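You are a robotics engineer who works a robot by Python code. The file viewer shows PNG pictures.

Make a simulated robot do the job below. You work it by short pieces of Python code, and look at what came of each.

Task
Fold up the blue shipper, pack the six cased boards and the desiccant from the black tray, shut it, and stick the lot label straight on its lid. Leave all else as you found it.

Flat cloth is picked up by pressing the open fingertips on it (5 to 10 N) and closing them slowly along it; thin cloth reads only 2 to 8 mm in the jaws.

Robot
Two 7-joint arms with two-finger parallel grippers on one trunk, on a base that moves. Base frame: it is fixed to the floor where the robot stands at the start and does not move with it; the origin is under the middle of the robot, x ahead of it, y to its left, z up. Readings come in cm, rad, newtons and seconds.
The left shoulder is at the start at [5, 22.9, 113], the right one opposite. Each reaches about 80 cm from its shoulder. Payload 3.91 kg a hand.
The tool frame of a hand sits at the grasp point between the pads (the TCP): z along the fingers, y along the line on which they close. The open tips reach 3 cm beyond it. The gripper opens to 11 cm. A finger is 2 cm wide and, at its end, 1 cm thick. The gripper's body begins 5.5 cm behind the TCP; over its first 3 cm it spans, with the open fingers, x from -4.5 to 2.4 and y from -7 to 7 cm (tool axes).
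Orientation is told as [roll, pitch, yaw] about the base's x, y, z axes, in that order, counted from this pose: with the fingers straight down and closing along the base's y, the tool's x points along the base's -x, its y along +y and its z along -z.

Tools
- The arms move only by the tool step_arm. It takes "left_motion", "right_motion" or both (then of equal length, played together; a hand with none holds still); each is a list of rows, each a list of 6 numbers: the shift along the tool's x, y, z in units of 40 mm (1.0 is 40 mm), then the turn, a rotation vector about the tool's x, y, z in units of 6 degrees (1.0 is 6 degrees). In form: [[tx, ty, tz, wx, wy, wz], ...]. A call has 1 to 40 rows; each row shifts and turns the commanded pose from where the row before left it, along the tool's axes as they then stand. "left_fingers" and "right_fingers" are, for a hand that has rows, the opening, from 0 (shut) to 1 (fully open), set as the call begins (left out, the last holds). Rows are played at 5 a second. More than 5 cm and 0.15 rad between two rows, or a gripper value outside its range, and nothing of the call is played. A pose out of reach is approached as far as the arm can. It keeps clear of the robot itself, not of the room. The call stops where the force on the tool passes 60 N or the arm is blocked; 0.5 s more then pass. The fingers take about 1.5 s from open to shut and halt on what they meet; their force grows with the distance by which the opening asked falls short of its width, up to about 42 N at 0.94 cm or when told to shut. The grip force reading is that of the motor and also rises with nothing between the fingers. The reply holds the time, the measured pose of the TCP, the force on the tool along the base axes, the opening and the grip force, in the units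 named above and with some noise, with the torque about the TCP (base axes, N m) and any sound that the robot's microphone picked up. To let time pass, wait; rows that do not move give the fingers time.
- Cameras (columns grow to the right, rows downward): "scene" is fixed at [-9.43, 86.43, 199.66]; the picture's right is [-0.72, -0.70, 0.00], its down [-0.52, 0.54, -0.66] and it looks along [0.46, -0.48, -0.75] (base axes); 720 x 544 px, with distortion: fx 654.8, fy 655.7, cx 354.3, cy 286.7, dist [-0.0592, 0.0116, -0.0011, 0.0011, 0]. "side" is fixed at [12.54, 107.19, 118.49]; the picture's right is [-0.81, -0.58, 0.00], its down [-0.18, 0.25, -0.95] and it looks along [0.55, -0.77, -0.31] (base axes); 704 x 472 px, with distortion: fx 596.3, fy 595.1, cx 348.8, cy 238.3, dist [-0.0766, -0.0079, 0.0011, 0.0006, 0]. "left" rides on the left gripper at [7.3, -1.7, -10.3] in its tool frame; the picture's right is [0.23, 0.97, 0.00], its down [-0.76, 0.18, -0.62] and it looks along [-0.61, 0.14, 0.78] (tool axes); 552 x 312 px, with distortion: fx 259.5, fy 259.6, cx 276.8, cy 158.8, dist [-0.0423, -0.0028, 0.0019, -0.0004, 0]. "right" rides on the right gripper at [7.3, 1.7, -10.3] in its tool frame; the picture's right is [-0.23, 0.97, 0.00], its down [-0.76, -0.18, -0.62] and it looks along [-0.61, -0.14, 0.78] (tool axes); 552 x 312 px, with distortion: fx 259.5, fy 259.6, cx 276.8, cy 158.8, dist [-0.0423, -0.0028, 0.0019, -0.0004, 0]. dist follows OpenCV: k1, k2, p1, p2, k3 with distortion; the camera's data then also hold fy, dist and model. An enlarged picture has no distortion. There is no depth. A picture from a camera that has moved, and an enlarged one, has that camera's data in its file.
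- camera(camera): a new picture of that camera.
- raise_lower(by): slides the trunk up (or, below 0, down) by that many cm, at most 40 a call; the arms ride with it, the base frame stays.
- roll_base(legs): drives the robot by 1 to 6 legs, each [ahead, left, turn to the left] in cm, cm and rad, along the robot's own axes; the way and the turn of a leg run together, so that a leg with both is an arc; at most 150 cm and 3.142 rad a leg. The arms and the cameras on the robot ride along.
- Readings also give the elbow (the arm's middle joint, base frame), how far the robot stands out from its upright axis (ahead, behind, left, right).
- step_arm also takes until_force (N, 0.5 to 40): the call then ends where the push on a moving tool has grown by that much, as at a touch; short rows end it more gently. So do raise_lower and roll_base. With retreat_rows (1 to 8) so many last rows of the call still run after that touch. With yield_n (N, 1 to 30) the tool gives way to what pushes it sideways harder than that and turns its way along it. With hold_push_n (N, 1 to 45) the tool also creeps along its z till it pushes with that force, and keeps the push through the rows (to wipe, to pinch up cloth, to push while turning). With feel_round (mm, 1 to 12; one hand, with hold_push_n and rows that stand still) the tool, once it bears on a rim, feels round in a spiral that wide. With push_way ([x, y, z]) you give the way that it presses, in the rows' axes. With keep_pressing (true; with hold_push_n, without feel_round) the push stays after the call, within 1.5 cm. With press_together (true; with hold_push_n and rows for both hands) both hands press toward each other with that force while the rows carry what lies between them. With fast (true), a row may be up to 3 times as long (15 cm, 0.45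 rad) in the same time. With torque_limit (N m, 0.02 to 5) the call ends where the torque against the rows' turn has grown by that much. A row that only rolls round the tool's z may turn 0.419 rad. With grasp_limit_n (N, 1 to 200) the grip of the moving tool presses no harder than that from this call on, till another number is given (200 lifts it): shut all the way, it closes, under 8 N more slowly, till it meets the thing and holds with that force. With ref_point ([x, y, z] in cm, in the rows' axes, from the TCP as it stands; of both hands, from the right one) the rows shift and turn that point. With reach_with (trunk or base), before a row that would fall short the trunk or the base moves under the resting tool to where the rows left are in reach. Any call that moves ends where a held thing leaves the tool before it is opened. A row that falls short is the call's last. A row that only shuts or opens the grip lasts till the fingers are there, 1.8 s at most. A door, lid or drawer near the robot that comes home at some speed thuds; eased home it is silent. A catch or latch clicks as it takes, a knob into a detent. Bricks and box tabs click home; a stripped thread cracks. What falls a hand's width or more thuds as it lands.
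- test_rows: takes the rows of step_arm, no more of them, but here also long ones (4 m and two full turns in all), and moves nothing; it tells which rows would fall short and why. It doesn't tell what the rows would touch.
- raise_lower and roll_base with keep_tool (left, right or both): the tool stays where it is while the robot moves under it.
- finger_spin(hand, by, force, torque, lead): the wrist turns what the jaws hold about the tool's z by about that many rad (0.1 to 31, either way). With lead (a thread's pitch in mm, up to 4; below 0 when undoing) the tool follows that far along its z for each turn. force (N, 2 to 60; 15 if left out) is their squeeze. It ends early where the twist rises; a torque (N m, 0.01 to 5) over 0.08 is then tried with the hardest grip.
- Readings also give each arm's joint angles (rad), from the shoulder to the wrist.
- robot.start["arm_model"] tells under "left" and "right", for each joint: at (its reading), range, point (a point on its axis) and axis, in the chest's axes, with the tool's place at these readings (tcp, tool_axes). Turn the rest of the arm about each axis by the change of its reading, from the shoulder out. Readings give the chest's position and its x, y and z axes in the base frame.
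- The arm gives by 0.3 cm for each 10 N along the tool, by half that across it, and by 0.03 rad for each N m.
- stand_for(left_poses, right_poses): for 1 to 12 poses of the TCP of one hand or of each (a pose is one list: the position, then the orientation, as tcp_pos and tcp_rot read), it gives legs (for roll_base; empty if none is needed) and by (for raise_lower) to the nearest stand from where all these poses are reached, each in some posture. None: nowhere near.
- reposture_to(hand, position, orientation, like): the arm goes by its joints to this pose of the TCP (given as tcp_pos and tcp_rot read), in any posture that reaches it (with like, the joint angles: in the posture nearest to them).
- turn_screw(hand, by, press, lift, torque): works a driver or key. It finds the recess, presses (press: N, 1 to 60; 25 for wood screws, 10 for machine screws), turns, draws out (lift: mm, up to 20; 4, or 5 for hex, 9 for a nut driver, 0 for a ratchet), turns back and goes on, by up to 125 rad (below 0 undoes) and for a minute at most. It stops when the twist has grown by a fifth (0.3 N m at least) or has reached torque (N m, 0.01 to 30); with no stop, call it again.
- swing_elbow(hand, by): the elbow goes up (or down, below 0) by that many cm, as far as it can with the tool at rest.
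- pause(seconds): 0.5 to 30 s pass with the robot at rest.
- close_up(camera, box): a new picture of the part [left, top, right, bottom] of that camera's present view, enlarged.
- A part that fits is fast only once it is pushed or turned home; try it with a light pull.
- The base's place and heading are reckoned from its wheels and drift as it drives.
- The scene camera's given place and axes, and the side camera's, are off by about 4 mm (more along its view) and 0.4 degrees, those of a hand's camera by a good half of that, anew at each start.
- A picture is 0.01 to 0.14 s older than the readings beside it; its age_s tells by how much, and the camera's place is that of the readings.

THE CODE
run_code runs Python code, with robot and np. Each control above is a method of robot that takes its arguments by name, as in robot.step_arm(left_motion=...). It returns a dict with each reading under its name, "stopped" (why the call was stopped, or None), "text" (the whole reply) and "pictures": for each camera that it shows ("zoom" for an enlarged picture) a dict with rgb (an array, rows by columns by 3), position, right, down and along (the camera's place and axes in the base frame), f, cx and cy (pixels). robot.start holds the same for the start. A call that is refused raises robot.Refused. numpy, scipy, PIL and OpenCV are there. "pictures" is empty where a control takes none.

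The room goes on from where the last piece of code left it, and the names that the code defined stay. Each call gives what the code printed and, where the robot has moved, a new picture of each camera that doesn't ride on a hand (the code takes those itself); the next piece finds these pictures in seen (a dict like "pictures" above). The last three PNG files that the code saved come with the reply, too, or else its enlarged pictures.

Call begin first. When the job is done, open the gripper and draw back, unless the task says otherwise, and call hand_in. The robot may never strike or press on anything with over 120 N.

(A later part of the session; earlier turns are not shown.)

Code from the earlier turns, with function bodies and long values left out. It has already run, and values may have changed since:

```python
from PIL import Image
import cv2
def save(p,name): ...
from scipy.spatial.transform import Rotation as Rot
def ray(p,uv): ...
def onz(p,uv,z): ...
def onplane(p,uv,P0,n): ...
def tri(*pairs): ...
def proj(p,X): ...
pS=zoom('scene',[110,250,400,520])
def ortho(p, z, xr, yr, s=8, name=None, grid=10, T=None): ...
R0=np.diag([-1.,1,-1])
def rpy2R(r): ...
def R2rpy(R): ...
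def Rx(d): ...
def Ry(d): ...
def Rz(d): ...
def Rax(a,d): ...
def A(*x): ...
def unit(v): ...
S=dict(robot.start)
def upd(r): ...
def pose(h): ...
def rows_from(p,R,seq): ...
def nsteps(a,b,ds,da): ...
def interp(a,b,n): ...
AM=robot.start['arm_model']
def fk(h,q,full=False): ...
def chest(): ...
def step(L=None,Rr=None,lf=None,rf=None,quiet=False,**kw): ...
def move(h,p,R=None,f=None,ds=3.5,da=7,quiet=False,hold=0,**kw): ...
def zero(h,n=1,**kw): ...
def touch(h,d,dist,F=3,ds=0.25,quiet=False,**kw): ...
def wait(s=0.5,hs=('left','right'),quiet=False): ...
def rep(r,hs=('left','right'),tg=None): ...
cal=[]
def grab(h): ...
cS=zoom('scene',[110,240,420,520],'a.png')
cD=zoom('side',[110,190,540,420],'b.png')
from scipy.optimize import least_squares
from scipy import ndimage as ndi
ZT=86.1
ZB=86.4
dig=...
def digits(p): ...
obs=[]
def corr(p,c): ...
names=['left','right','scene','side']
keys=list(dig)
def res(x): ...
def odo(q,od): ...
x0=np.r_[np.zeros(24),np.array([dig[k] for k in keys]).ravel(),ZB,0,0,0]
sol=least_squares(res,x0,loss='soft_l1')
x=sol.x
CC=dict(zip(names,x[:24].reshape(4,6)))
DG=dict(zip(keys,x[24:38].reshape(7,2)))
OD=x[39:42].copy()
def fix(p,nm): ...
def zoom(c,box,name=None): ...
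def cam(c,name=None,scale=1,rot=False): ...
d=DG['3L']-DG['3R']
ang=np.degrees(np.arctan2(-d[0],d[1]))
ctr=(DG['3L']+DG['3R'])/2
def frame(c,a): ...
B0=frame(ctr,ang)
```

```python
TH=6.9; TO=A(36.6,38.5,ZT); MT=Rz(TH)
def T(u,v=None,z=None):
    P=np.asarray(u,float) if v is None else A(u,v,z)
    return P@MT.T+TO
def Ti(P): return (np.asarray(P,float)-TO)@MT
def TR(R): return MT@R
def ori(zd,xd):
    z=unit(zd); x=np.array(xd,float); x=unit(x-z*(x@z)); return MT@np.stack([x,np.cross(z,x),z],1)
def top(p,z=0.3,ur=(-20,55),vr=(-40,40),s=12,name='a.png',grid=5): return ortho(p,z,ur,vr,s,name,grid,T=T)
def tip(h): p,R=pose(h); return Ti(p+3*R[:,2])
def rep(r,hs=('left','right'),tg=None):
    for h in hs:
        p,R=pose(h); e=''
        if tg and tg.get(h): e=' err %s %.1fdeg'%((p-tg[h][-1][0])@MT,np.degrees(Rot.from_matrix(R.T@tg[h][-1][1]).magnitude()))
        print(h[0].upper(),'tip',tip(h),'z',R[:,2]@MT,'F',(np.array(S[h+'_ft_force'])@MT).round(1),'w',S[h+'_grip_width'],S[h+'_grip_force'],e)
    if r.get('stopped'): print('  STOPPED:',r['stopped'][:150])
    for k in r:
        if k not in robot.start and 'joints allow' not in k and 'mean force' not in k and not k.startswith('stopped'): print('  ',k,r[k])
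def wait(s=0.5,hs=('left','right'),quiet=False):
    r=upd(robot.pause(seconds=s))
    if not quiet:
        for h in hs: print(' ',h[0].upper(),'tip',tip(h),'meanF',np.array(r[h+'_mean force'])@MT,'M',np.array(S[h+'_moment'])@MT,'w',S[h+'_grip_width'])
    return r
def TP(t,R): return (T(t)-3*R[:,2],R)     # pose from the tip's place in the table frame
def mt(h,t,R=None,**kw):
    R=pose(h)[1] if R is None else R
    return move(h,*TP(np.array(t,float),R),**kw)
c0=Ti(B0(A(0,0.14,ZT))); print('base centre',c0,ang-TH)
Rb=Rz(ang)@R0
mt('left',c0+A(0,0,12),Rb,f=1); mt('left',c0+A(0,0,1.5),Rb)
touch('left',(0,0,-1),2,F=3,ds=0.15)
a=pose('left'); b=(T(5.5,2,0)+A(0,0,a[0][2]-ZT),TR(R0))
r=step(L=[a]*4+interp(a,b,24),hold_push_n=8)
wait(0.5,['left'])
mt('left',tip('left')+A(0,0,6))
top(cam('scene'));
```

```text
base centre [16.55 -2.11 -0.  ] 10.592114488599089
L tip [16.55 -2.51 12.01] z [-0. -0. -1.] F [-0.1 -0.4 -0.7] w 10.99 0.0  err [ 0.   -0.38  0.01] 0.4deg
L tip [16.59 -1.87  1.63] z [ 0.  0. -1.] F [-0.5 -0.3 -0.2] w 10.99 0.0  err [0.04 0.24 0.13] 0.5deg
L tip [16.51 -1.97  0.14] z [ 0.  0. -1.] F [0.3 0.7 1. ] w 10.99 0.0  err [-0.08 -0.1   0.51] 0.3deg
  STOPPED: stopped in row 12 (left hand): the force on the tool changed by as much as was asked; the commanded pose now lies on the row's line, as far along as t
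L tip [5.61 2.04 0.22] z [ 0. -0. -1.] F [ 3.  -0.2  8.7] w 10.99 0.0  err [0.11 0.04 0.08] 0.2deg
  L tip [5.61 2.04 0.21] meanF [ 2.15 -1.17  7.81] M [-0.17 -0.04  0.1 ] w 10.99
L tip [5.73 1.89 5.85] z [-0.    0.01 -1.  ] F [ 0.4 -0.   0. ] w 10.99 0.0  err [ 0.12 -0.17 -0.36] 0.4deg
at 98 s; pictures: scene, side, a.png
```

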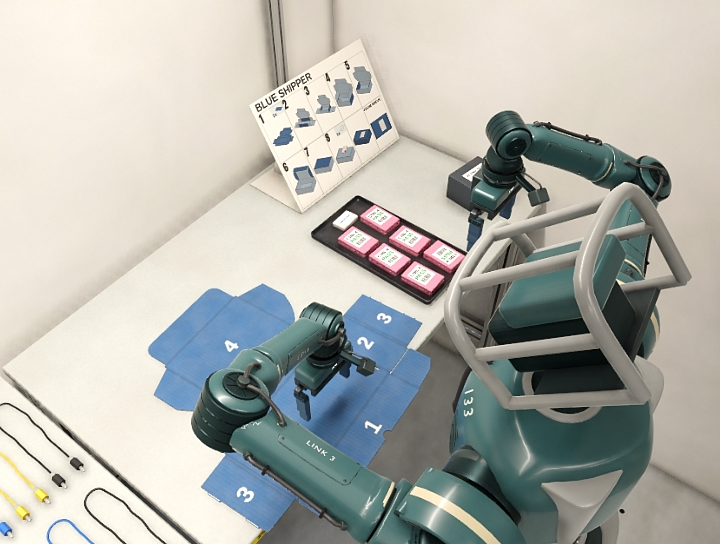

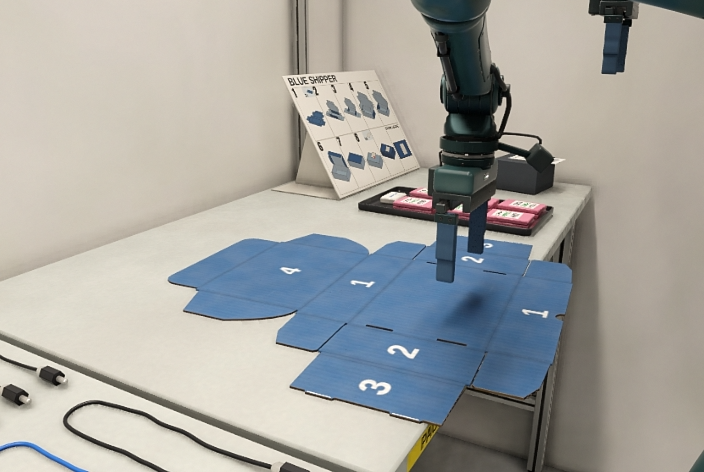

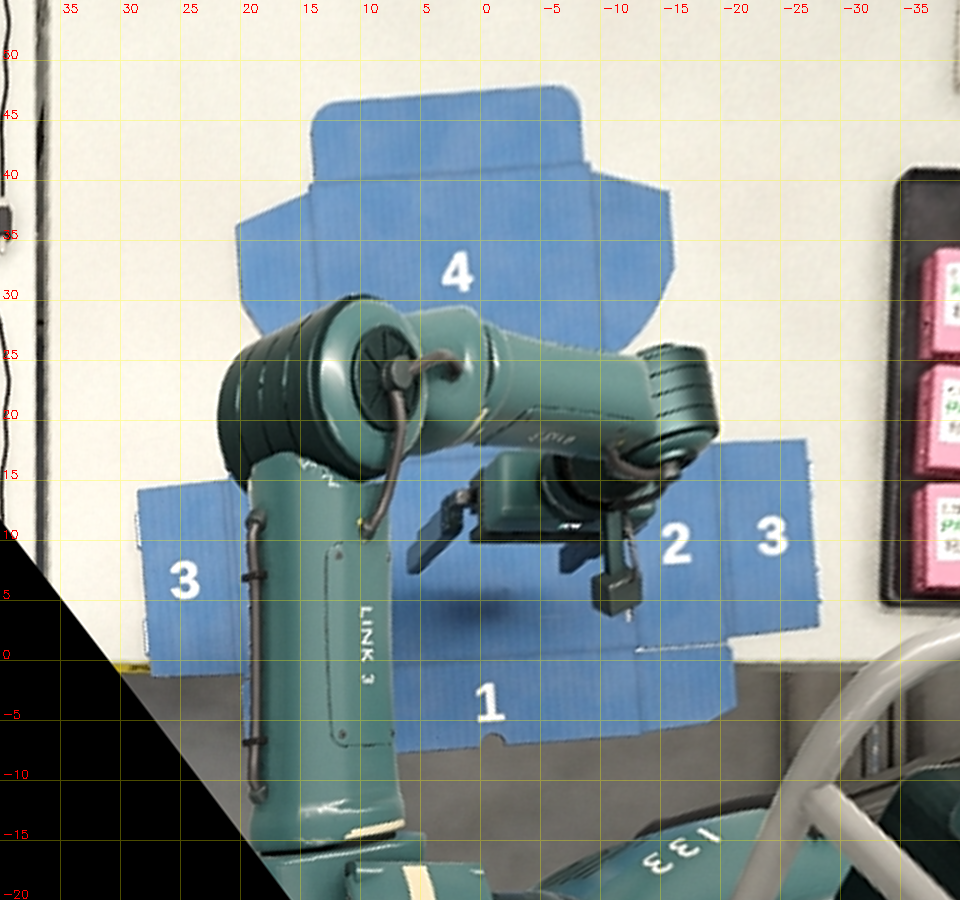

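```python
W2=8.36;H=7.3;L2=12.86;E2=12.53;LID=16.4;LW=11.78
def mir(P): return [(a,-b) for a,b in P]
a1=W2;a2=W2+H;a3=a2+LID
earB=[(a1+0.3,E2),(a1+0.3,20.1),(a1+0.7,20.47),(13.85,20.47),(15.05,17.95),(15.5,E2)]
earF=[(-a,b) for a,b in earB]
p2=[(-W2,L2),(-W2,20.17),(W2,20.17),(W2,L2)]; ps=[(-8.15,20.17),(-8.15,20.78),(8.15,20.78),(8.15,20.17)]; p3=[(-8.15,20.78),(-7.8,27.94),(7.8,27.94),(8.15,20.78)]
wing=[(a2+0.2,LW),(16.3,13.3),(17.6,14.9),(20,16.7),(22.8,18.1),(29.2,18.1),(31.4,LW)]
# name:(parent, hinge point, axis (positive folds up), outline)
PAN={'base':(None,None,None,[(-W2,-L2),(-W2,L2),(W2,L2),(W2,-L2)]),
 'F':('base',(-a1,0),(0,1),[(-a1,-E2),(-a2,-E2),(-a2,E2),(-a1,E2)]),
 'B':('base',(a1,0),(0,-1),[(a1,-E2),(a2,-E2),(a2,E2),(a1,E2)]),
 'lid':('B',(a2,0),(0,-1),[(a2,-LW),(a3,-LW),(a3,LW),(a2,LW)]),
 'tuck':('lid',(a3,0),(0,-1),[(a3,-11.28),(36.7,-11.28),(38.1,-10.7),(38.72,-9.2),(38.72,9.2),(38.1,10.7),(36.7,11.28),(a3,11.28)])}
for s,n,f in((1,'L',lambda P:P),(-1,'R',mir)):
    PAN['eF'+n]=('F',(0,s*E2),(s,0),f(earF)); PAN['eB'+n]=('B',(0,s*E2),(s,0),f(earB))
    PAN['2'+n]=('base',(0,s*L2),(s,0),f(p2)); PAN['s'+n]=('2'+n,(0,s*20.17),(s,0),f(ps)); PAN['3'+n]=('s'+n,(0,s*20.78),(s,0),f(p3))
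    PAN['w'+n]=('lid',(0,s*LW),(s,0),f(wing))
BX=dict(u=8.7,v=0.15,yaw=4.2,**{k:0. for k in PAN if k!='base'})
def ptf(k,st=None):
    st=st or BX
    par,hp,ax,_=PAN[k]
    if par is None: return Rz(st['yaw']),A(st['u'],st['v'],0.15)
    R,t=ptf(par,st); Q=Rax((ax[0],ax[1],0),st[k]); P=A(hp[0],hp[1],0)
    return R@Q,t+R@(P-Q@P)
def PP(k,ab,n=0,st=None):   # point of a panel -> table frame
    R,t=ptf(k,st); return R@A(ab[0],ab[1],n)+t
def overlay(p,name,st=None,scale=1,only=None):
    im=np.asarray(p['rgb']).astype(np.uint8)
    im=np.ascontiguousarray(cv2.resize(im,None,fx=scale,fy=scale,interpolation=cv2.INTER_CUBIC))
    for k in (only or PAN):
        o=PAN[k][3]; P=[PP(k,q,0,st) for q in o+[o[0]]]
        for x,y in zip(P[:-1],P[1:]):
            X=T(np.linspace(x,y,8)); Q=X-p['position']; dz=Q@p['along']
            if (dz<2).any() or (np.linalg.norm(Q,axis=1)/dz>1.8).any(): continue
            uv=(proj(p,X)+0.5)*scale-0.5
            cv2.polylines(im,[(uv*16).astype(np.int32)],False,(255,255,0),1,cv2.LINE_AA,4)
    Image.fromarray(im).save(name)
def fitbox(ob,free,apply=True):
    def f(x):
        st=dict(BX); st.update(zip(free,x)); r=[]
        for p,k,ab,uv in ob:
            X=T(PP(k,ab[:2],ab[2] if len(ab)>2 else 0,st)); r+=list((proj(p,X)[0]-uv)*np.linalg.norm(X-p['position'])/p['f'])
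        return np.r_[r,0.002*(x-x0)]
    x0=np.array([BX[k] for k in free],float); s=least_squares(f,x0)
    print({k:round(float(v),2) for k,v in zip(free,s.x)},'res',s.fun[:2*len(ob)].round(2))
    if apply: BX.update({k:float(v) for k,v in zip(free,s.x)})
def zbox(c,P,half,name=None):
    p0=fix(robot.start['pictures'][c],c); uv=proj(p0,T(np.array(P,float)))[0]; w=half*p0['f']/np.linalg.norm(T(np.array(P,float))-p0['position'])
    Hh,Ww=p0['rgb'].shape[:2]; h=w*Hh/Ww
    cx=np.clip(uv[0],w,Ww-w); cy=np.clip(uv[1],h,Hh-h)
    return zoom(c,[cx-w,cy-h,cx+w,cy+h],name)
def press(h,F=10,n=6):
    touch(h,pose(h)[1][:,2],2.5,F=3,ds=0.15,quiet=True)
    r=zero(h,n,hold_push_n=F,keep_pressing=True); rep(r,[h]); return r
Rb=TR(Rz(4.2)@R0)
mt('left',(10.7,0.3,1.5),Rb); press('left',10,8)
a=pose('left'); b=(a[0]+A(-3.2,1.85,0)@MT.T,Rz(-4.2)@a[1])
step(L=interp(a,b,12),hold_push_n=10)
mt('left',tip('left')+A(0,0,6)); mt('left',(0,36,20))
BX.update(u=5.5,v=2,yaw=0)
overlay(zbox('scene',(15,2,0),42),'a.png',scale=1.5); overlay(zbox('side',(15,2,0),36),'b.png',scale=1.5)
```

```text
L tip [10.62  0.5   1.35] z [-0. -0. -1.] F [ 0.1 -0.7 -0.1] w 10.99 0.1  err [-0.08  0.21 -0.15] 0.3deg
L tip [10.56  0.41  0.22] z [ 0.  0. -1.] F [-2.2  1.7 10.3] w 10.99 0.1 
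   left_still pressing with 10
L tip [7.38 2.11 0.1 ] z [ 0.01 -0.   -1.  ] F [ 3.4 -1.4  9.9] w 10.98 0.2  err [-0.02 -0.14 -0.12] 0.6deg
L tip [7.41 2.3  5.74] z [ 0.01 -0.   -1.  ] F [ 0.5 -0.5  0.7] w 10.99 0.0  err [ 0.05  0.19 -0.36] 0.4deg
L tip [-0.07 35.9  20.06] z [ 0.01 -0.   -1.  ] F [-0.1 -1.2  0.5] w 10.99 0.1  err [-0.08 -0.1   0.06] 0.2deg
at 110 s; pictures: scene, side, a.png, b.png
```

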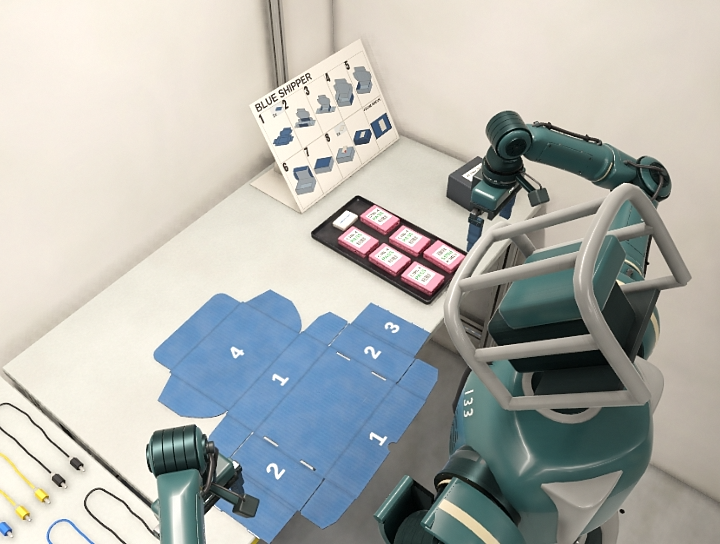

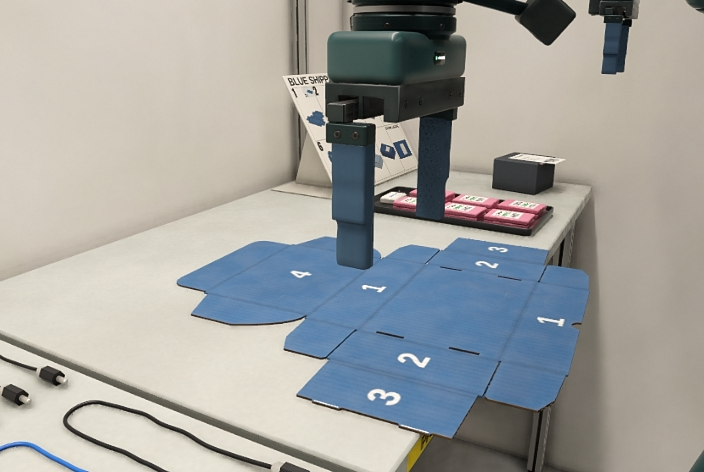

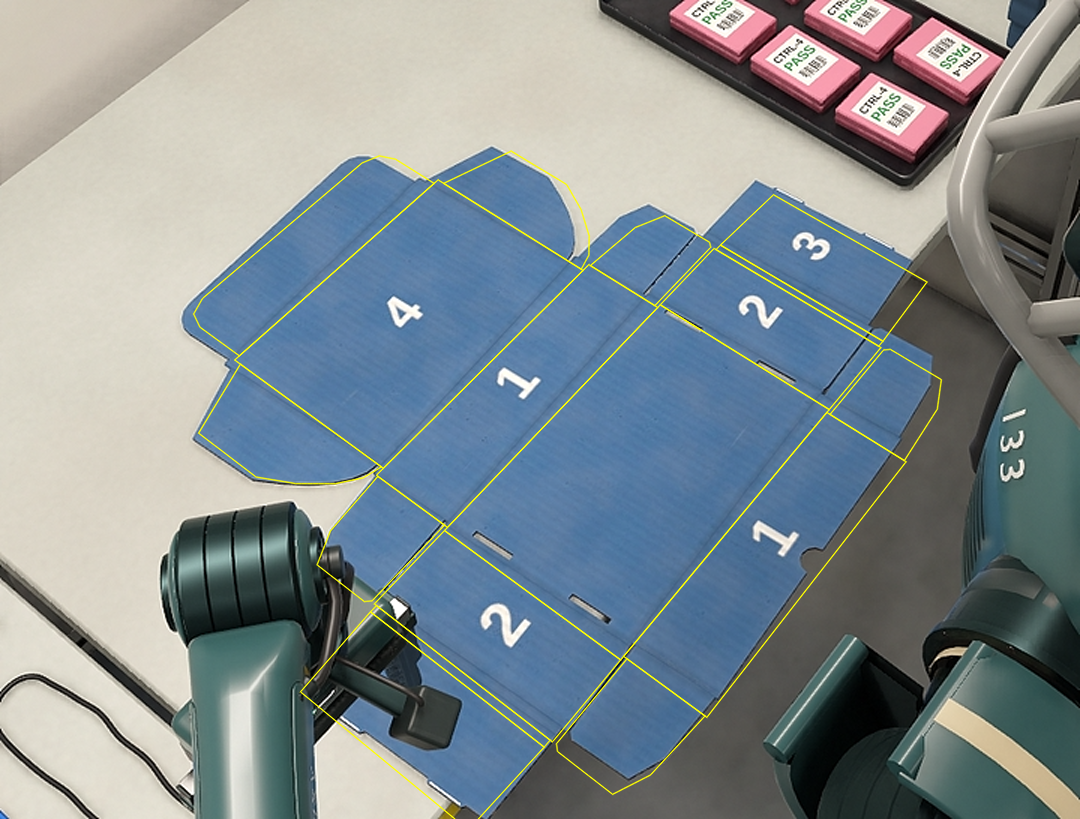

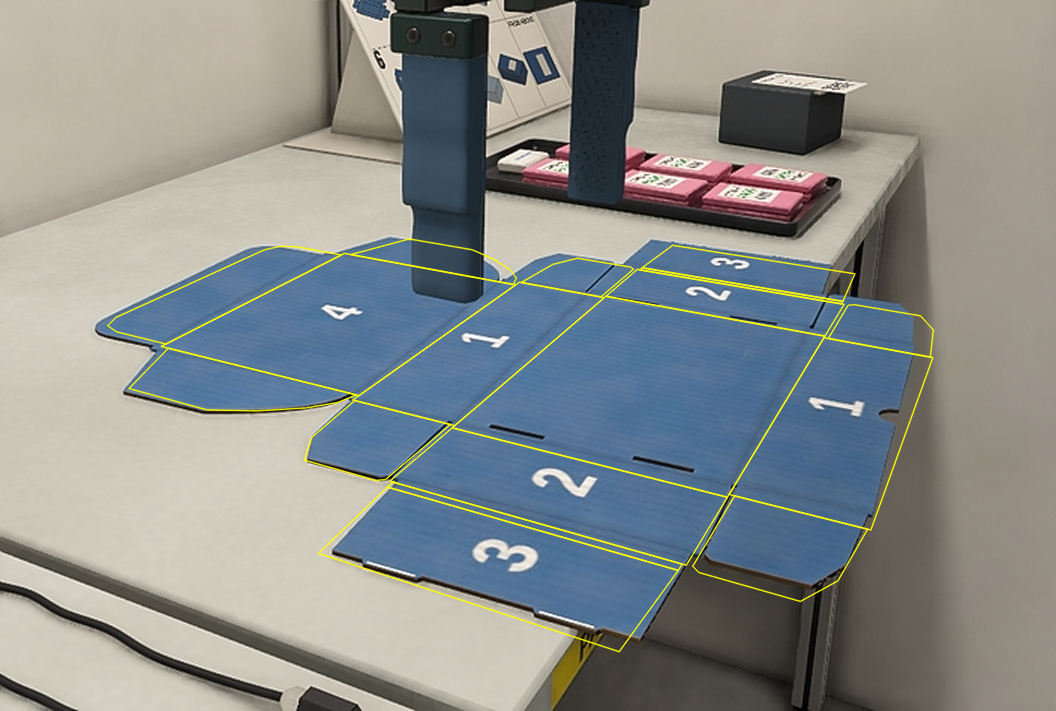

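```python
pa=zbox('scene',(15,2,0),42); 
u15=lambda x,y:(np.array([x,y])+0.5)/1.5-0.5
fitbox([(pa,'3R',(7.8,-27.94,.15),u15(755,181)),(pa,'wL',(29.2,18.1,.15),u15(194,438)),(pa,'wR',(29.2,-18.1,.15),u15(491,147)),(pa,'eFL',(-13.85,20.47,.15),u15(628,777)),(pa,'eBR',(13.85,-20.47,.15),u15(650,205))],['u','v','yaw'])
def MB(): return Rz(BX['yaw'])
def Bp(a,b,z): return A(BX['u'],BX['v'],0)+MB()@A(a,b,z)     # box frame -> table frame
def Bi(t): return (np.asarray(t)-A(BX['u'],BX['v'],0))@MB()
def Bori(zd,xd): return ori(MB()@np.array(zd,float),MB()@np.array(xd,float))
def Byaw(y): return TR(Rz(BX['yaw']+y)@R0)
def test(h,seq):
    r=robot.test_rows(**{h+'_motion':rows_from(*pose(h),seq)}); print(h,r['text'][:600]); return r
def turn(h,yaw_by,t=None):
    # spin about the vertical by a signed amount (may pass 180 deg), optionally going to tip place t
    p,R=pose(h); q=p if t is None else TP(np.array(t,float),Rz(yaw_by)@R)[0]
    n=int(max(np.ceil(abs(yaw_by)/8),np.ceil(np.linalg.norm(q-p)/3.5),1))
    seq=[(p+(q-p)*k/n,Rz(yaw_by*k/n)@R) for k in range(1,n+1)]
    return play(h,seq)
def play(h,seq,f=None,quiet=False,**kw):
    for i in range(0,len(seq),40):
        s=seq[i:i+40]; q=quiet or i+40<len(seq)
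        r=step(L=s,lf=f,quiet=q,**kw) if h=='left' else step(Rr=s,rf=f,quiet=q,**kw)
        if r.get('stopped'):
            if q: print('STOPPED',r['stopped'])
            break
    return r
turn('left',180+BX['yaw'],Bp(5.5,4,14))
mt('left',Bp(5.5,4,1.5),Byaw(180)); press('left',15,8)
print(S['left_joint angles'],S['right_joint angles'])
def sweep_pt(Hp,e0,n0,phi,gam,r=7.3,rc=5.5,s0=4.5,half=1.15):
    # tip centre for a finger (tip->hand direction at angle gam) that carries a panel to angle phi
    c=lambda d:np.cos(np.radians(d))*e0+np.sin(np.radians(d))*n0
    out=c(gam-90)
    if phi<gam:
        s=np.interp(phi,[0,gam*0.75],[s0,r-rc]); return Hp+r*c(phi)-s*c(gam)+half*out,c(gam),out
    return Hp+rc*c(phi)+half*out,c(gam),out
Hp=Bp(-W2,-5,0.15); e0=MB()@A(-1,0,0); n0=A(0,0,1)
def fpose(phi,gam=60,back=0):
    t,hd,out=sweep_pt(Hp,e0,n0,phi,gam); R=ori(-hd,out); R=Rax(MT@out,-15)@R
    return TP(t+back*out,R)
print(fpose(0)[1][:,2]@MT)
test('right',[TP(Bp(-18,-10,8),fpose(0)[1]),fpose(0,back=1.5)]+[fpose(p) for p in range(0,136,15)]);
```

```text
{'u': 6.23, 'v': 1.27, 'yaw': 2.75} res [ 0.08 -0.09 -0.1   0.05  0.09 -0.07  0.02  0.08 -0.09 -0.03]
L tip [11.48  5.63 13.78] z [-0.02  0.   -1.  ] F [0.5 0.3 0.4] w 10.99 0.0  err [-0.03  0.11 -0.22] 0.8deg
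L tip [11.67  5.81  1.67] z [ 0.    0.01 -1.  ] F [-0.7 -0.2 -0.1] w 10.99 0.0  err [0.14 0.26 0.17] 0.4deg
L tip [11.77  5.72  0.18] z [ 0.  0. -1.] F [-2.6  2.4 15.4] w 11.01 0.0 
   left_still pressing with 15
[1.735, 0.164, -2.246, 1.435, -1.274, 0.965, 1.18] [1.957, 1.403, -1.379, 2.161, 1.972, -2.0, 0.853]
[ 0.47  0.28 -0.84]
right right hand would fall short: row 1, 2, 3, 4, 5, 6, 7, 8, 9, 10, 11, 12 (row 1: joint 4 at its end (1 is at the shoulder); short by 21.0 cm and 0.384 rad; another posture of the arm reaches the last pose; with reach_with the robot looks for a place from which the rows are in reach)
at 121 s; pictures: scene, side, 131_zoom.png
```

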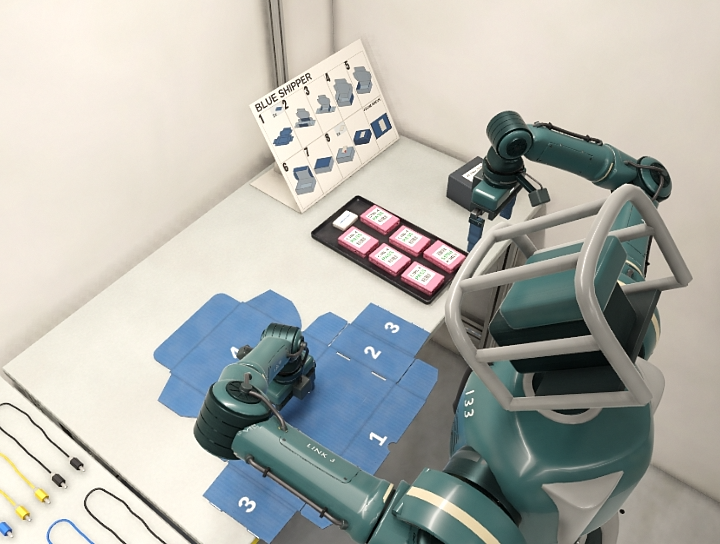

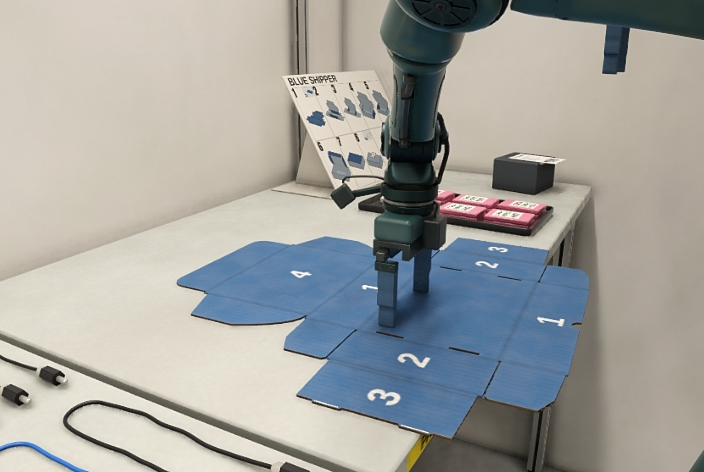

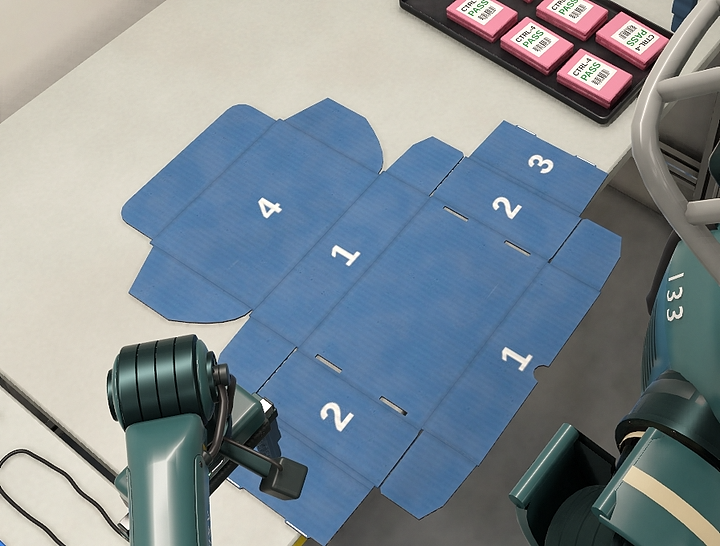

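```python
def ik(h,P,q0,dc=np.zeros(3),it=40):
    c,C=chest(); c=c+dc; p=C.T@(P[0]-c); R=C.T@P[1]; rg=np.array(AM[h]['range']); q=np.array(q0,float)
    for i in range(it):
        x,Tt,pts,ax=fk(h,q,True)
        e=np.r_[(p-x)/20,Rot.from_matrix(R@Tt.T).as_rotvec()]
        J=np.r_[np.cross(ax,x-pts).T/20,ax.T]
        m=np.minimum(q-rg[:,0],rg[:,1]-q); g=np.where(m<0.35,np.sign(rg.mean(1)-q)*(0.35-m),0)*0.3
        Jp=J.T@np.linalg.inv(J@J.T+1e-3*np.eye(6)); dq=Jp@e+(np.eye(7)-Jp@J)@g
        q=np.clip(q+dq*min(1,0.3/(np.abs(dq).max()+1e-9)),rg[:,0],rg[:,1])
        if np.linalg.norm(e)<1e-3 and i>3: break
    x,Tt,pts,ax=fk(h,q,True)
    return q,np.linalg.norm(p-x),np.degrees(Rot.from_matrix(R@Tt.T).magnitude()),pts@C.T+c
def dense(h,way,ds=3.5,da=7,start=None):
    a=start or pose(h); seq=[]
    for b in way: seq+=interp(a,b,nsteps(a,b,ds,da)); a=b
    return seq
def boxpts(x,y,z,d=0.8):
    g=[np.linspace(a,b,max(2,int(np.ceil((b-a)/d))+1)) for a,b in(x,y,z)]
    P=np.stack(np.meshgrid(*g,indexing='ij'),-1); m=np.zeros(P.shape[:3],bool); m[[0,-1]]=1;m[:,[0,-1]]=1;m[:,:,[0,-1]]=1
    return P[m]
def cylpts(r,z0,z1,d=1.0):
    return np.array([(r*np.cos(t),r*np.sin(t),z) for t in np.arange(0,6.283,d/r) for z in np.arange(z0,z1+0.01,d)])
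def handpts(h,w=0,fingers=True):
    s=-1 if h=='left' else 1
    P=[boxpts((-2.4,2.4),(-7,7),(-10.3,-5.5)),boxpts((-4.5,-2.4),(-2.8,2.8),(-10.3,-6)),cylpts(3.7,-13.5,-10.3),cylpts(4.8,-23,-14),boxpts((6.3,10),(s*1.9-1.8,s*1.9+1.8),(-13.3,-9.5)),boxpts((3,7),(s*1.3-.6,s*1.3+.6),(-13,-11.5))]
    for k in(1,-1):
        P.append(boxpts((-1.3,1.3),sorted((k*w/2,k*(w/2+2))),(-7,-4.5)))
        if fingers: P+=[boxpts((-1,1),sorted((k*w/2,k*(w/2+1))),(0.5,3),0.5),boxpts((-1.2,1.2),sorted((k*w/2,k*(w/2+1.6))),(-5.5,0.6),0.6)]
    return np.concatenate(P)
from scipy.spatial import cKDTree
def armpts(h,P,w,pts=None):
    X=handpts(h,w)@P[1].T+P[0]
    if pts is not None:
        for a,b,r in((pts[3],pts[5],4.5),(pts[1],pts[3],5.5)):
            z=unit(b-a); x=unit(np.cross(z,[0.3,0.2,1])); X=np.r_[X,cylpts(r,0,np.linalg.norm(b-a),2)@np.stack([x,np.cross(z,x),z])+a]
    return X
def panpts(k,st=None,d=0.6):
    o=np.array(PAN[k][3],np.float32); g=np.stack(np.meshgrid(np.arange(o[:,0].min(),o[:,0].max()+.01,d),np.arange(o[:,1].min(),o[:,1].max()+.01,d)),-1).reshape(-1,2)
    if k not in _pc:
        g=[q for q in g if cv2.pointPolygonTest(o,(float(q[0]),float(q[1])),False)>=0]
        for x,y in zip(o,np.roll(o,1,0)): g+=list(np.linspace(x,y,int(np.linalg.norm(x-y)/0.4)+2))
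        _pc[k]=np.c_[np.array(g),np.zeros(len(g))]
    R,t=ptf(k,st); return T(_pc[k]@R.T+t)
_pc={}
def check(h,seq,w=0,dc=np.zeros(3),q0=None,other=True,sts=None,skip=(),every=1):
    o='left' if h=='right' else 'right'; q=np.array(S[h+'_joint angles'] if q0 is None else q0); rg=np.array(AM[h]['range'])
    c,C=chest(); tr=cKDTree(armpts(o,pose(o),S[o+'_grip_width'],fk(o,S[o+'_joint angles'],True)[2]@C.T+c))
    worst=dict(err=(0,),ang=(0,),marg=(9,),other=(99,),table=(99,),body=(99,))
    for i,P in enumerate(seq):
        q,e,an,pts=ik(h,P,q,dc); m=np.minimum(q-rg[:,0],rg[:,1]-q)
        worst['err']=max(worst['err'],(round(e,1),i)); worst['ang']=max(worst['ang'],(round(an,1),i)); worst['marg']=min(worst['marg'],(round(m.min(),2),i,int(m.argmin())+1))
        if i%every and i!=len(seq)-1: continue
        X=armpts(h,P,w,pts)
        if other: worst['other']=min(worst['other'],(round(tr.query(X)[0].min(),1),i))
        Y=Ti(X); d=np.where(Y[:,0]>0,Y[:,2],np.hypot(Y[:,0],np.maximum(Y[:,2],0))); worst['table']=min(worst['table'],(round(d.min(),1),i))
        st=BX if sts is None else sts[i]; hb=cKDTree(handpts(h,w,False)@P[1].T+P[0])
        for k in PAN:
            if k not in skip: worst['body']=min(worst['body'],(round(hb.query(panpts(k,st))[0].min(),1),i,k))
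    print(h,len(seq),{k:tuple(x.item() if hasattr(x,'item') else x for x in v) for k,v in worst.items()},'q',q)
    return q
st0=fpose(0,back=2)
way=[TP(Bp(-10,-22,14),Byaw(0)),TP(Bp(-20,-10,2),Byaw(0)),st0]
sq=dense('right',way+[fpose(p) for p in range(0,136,5)])
check('right',sq,every=3); test('right',way+[fpose(p) for p in range(0,136,15)]);
check('right',sq,every=3,dc=A(-6,0,5));
```

```text
right 45 {'err': (0.4, 26), 'ang': (0.5, 26), 'marg': (0.0, 25, 4), 'other': (9.3, 44), 'table': (2.7, 44), 'body': (2.9, 18, 'eFR')} q [ 1.41  0.65 -1.94  2.31  0.56 -1.15  1.8 ]
right right hand would fall short: row 7 (row 7: joint 4 at its end (1 is at the shoulder); short by 0.8 cm and 0.0 rad; another posture of the arm reaches the last pose; with reach_with the robot looks for a place from which the rows are in reach)
right 45 {'err': (0.0, 44), 'ang': (0.0, 44), 'marg': (0.24, 0, 6), 'other': (9.3, 44), 'table': (2.7, 44), 'body': (2.9, 18, 'eFR')} q [ 1.26  0.65 -1.87  2.04  0.56 -0.98  1.61]
at 121 s; pictures: scene, side
```

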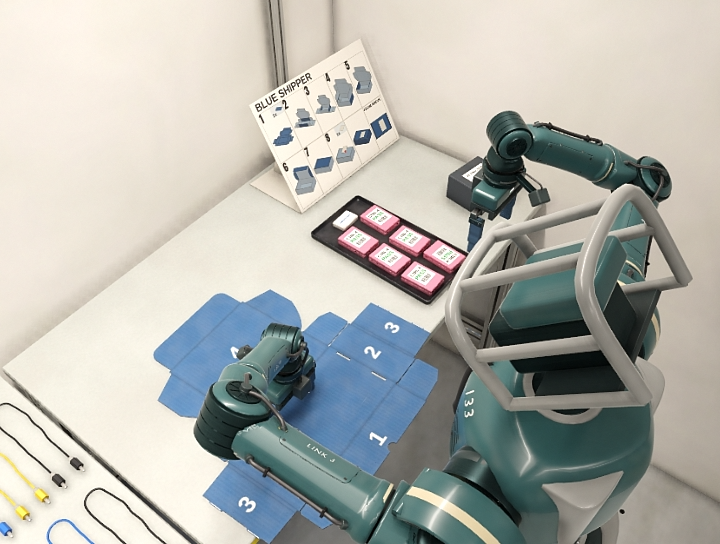

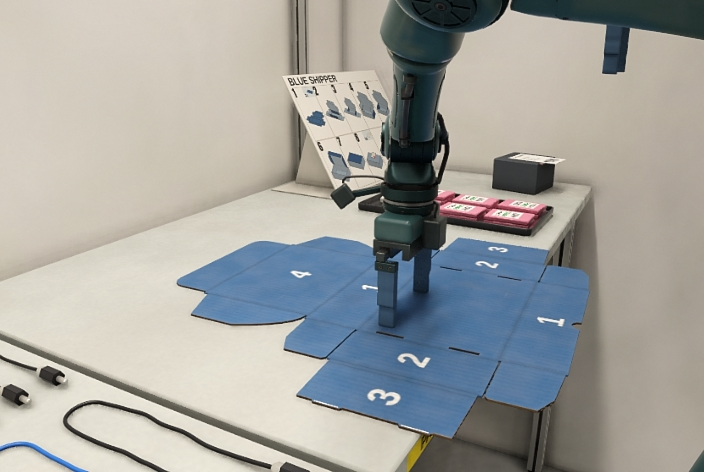

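```python
Hp=Bp(-W2,-4,0.15)
def fpose(phi,gam=62,back=0):
    t,hd,out=sweep_pt(Hp,e0,n0,phi,gam,s0=4); R=ori(-hd,out)
    return TP(t+back*out,R)
st0=fpose(0,back=2)
way=[TP(Bp(-10,-22,14),Byaw(0)),TP(Bp(-20,-8,2),Byaw(0)),st0]
sq=dense('right',way+[fpose(p) for p in range(0,136,5)])
check('right',sq,every=3); r=test('right',way+[fpose(p) for p in range(0,136,15)]);
if 'every row' in r['text']:
    play('right',dense('right',way,ds=2.5),f=0)
    zbox('side',(0,0,0),22,'a.png')
```

```text
right 44 {'err': (0.0, 43), 'ang': (0.0, 43), 'marg': (0.08, 9, 4), 'other': (7.4, 43), 'table': (3.0, 43), 'body': (4.0, 15, 'F')} q [ 1.45  0.39 -1.92  2.2   0.77 -1.46  1.89]
right every row is in reach
R tip [-10.11  -3.39  -4.84] z [ 0.47  0.02 -0.88] F [0.5 0.1 0.1] w 0.0 31.1  err [0.01 0.13 0.02] 0.2deg
   left_still pressing with 15
at 126 s; pictures: scene, side, a.png
```

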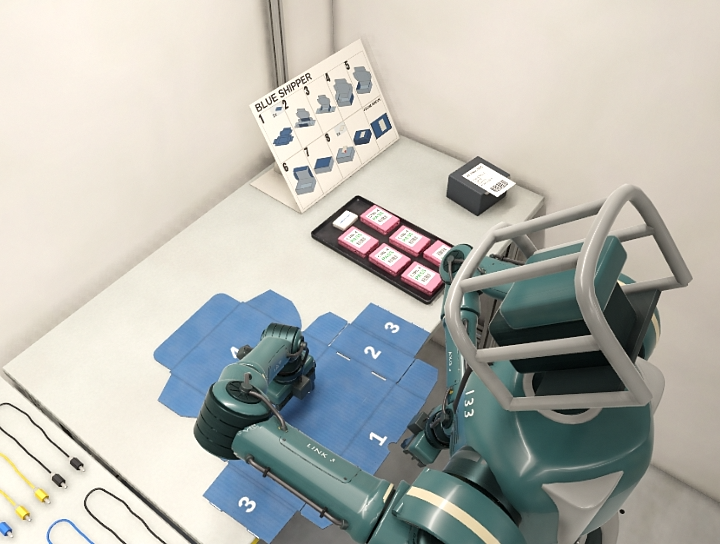

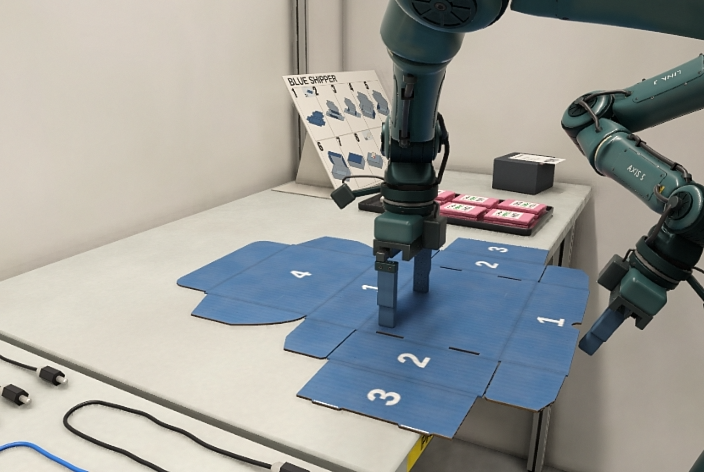

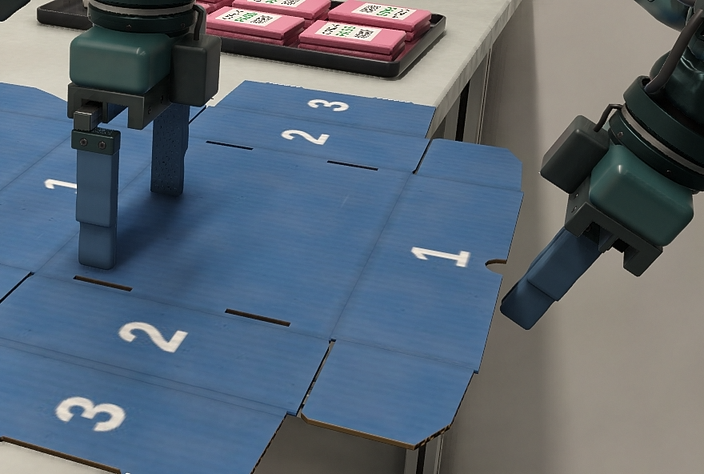

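```python
for a_,b_ in((0,30),(30,60),(60,90)):
    r=play('right',dense('right',[fpose(p) for p in range(a_,b_+1,5)],ds=0.7),until_force=12)
    wait(0.8,['right'])
    if r.get('stopped'): break
BX['F']=90
overlay(zbox('side',(0,0,3),22),'a.png',scale=1.3)
play('right',dense('right',[fpose(p) for p in range(85,44,-5)],ds=0.7)); wait(1,['right'])
BX['F']=45
overlay(zbox('side',(0,0,3),22),'b.png',scale=1.3)
```

```text
R tip [-8.07 -3.48  0.82] z [ 0.47  0.02 -0.88] F [-3.7 -2.  -2.4] w 0.0 31.0  err [-0.01 -0.06 -0.16] 0.2deg
   left_still pressing with 15
  R tip [-8.06 -3.48  0.84] meanF [-3.61 -1.53 -2.64] M [-0.03  0.04  0.01] w 0.0
R tip [-5.72 -3.5   4.51] z [ 0.47  0.02 -0.88] F [-4.4 -1.4 -1.6] w 0.0 31.2  err [ 0.03 -0.18  0.17] 0.1deg
   left_still pressing with 15
  R tip [-5.63 -3.45  4.46] meanF [-3.77 -1.11 -2.02] M [ 0.03 -0.    0.04] w 0.0
R tip [-3.49 -3.28  5.07] z [ 0.46  0.02 -0.89] F [-7.3 -0.6 -2.7] w 0.0 30.9  err [-0.52 -0.11 -0.03] 0.6deg
   left_still pressing with 15
  R tip [-3.43 -3.29  5.17] meanF [-7.14 -0.32 -2.61] M [-0.03  0.24 -0.03] w 0.0
R tip [-6.61 -3.06  3.16] z [ 0.48  0.02 -0.88] F [-0.9 -0.2 -0.8] w 0.0 31.3  err [0.58 0.32 0.03] 0.6deg
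   left_still pressing with 15
  R tip [-6.75 -3.23  2.95] meanF [-0.96 -0.28 -0.93] M [-0.03  0.01  0.02] w 0.0
at 140 s; pictures: scene, side, a.png, b.png
```

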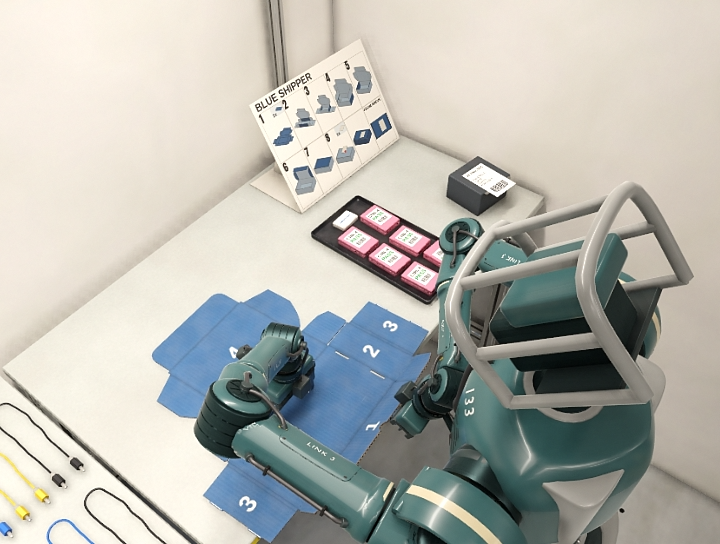

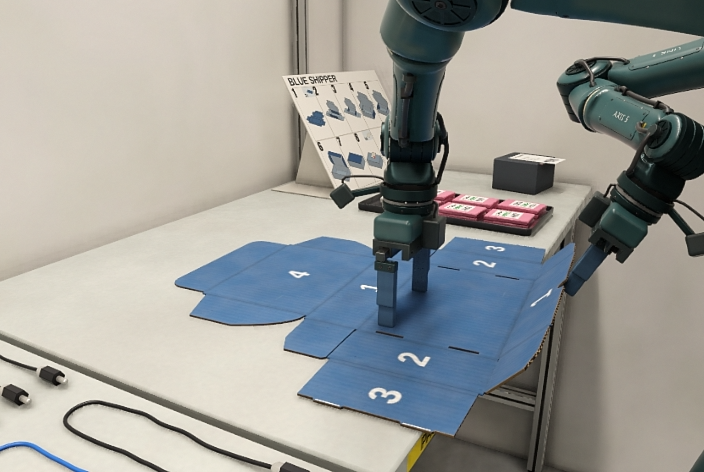

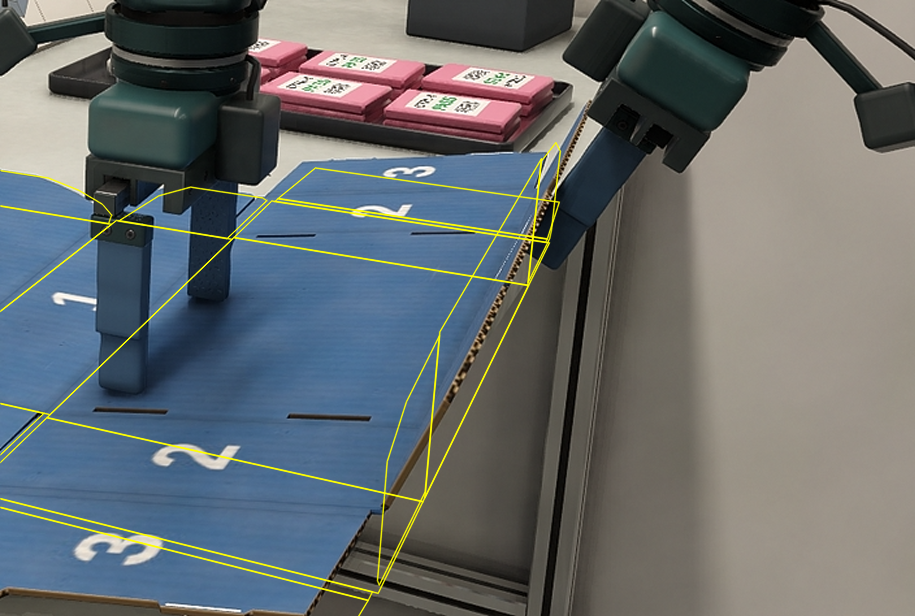

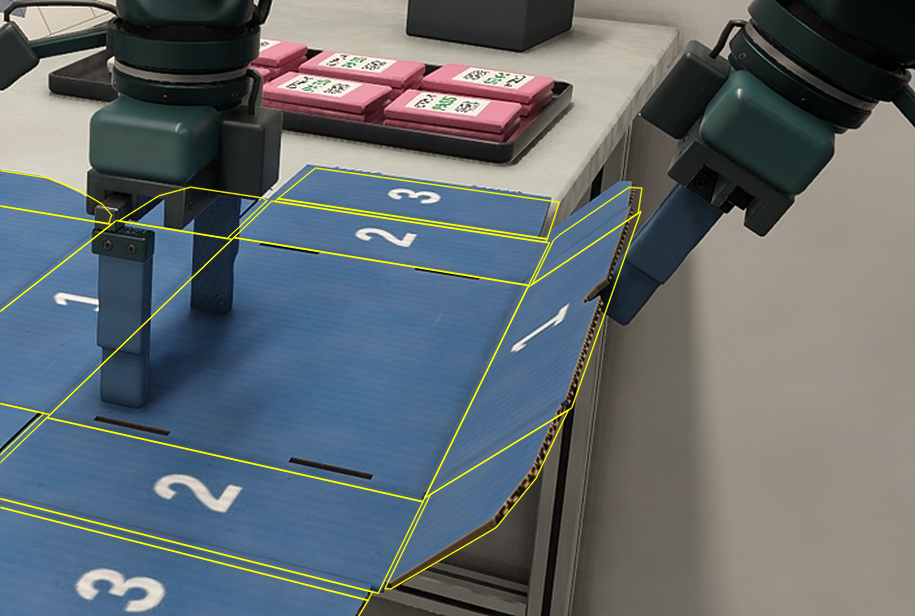

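```python
mt('right',tip('right')+A(-4,0,-1)); wait(1,['right'])
pa=zbox('side',(0,0,3),22); overlay(pa,'a.png',scale=1.5)
wait(5,['left'])
pb=zbox('side',(0,0,3),22); overlay(pb,'b.png',scale=1.5)
```

```text
R tip [-9.91 -3.02  2.32] z [ 0.48  0.02 -0.88] F [-0.2 -0.5 -0.1] w 0.0 31.0  err [0.83 0.21 0.37] 0.0deg
   left_still pressing with 15
   right hand out of reach, approached as far as the arm can row 2 (row 2: the arm would meet the robot's body; short by 0.8 cm and 0.0 rad)
  R tip [-9.97 -3.04  2.31] meanF [ 0.05 -0.2   0.05] M [ 0.    0.   -0.01] w 0.0
  L tip [11.89  5.75  0.28] meanF [ 0.88  0.11 15.33] M [0.08 0.03 0.23] w 10.98
at 147 s; pictures: scene, side, a.png, b.png
```

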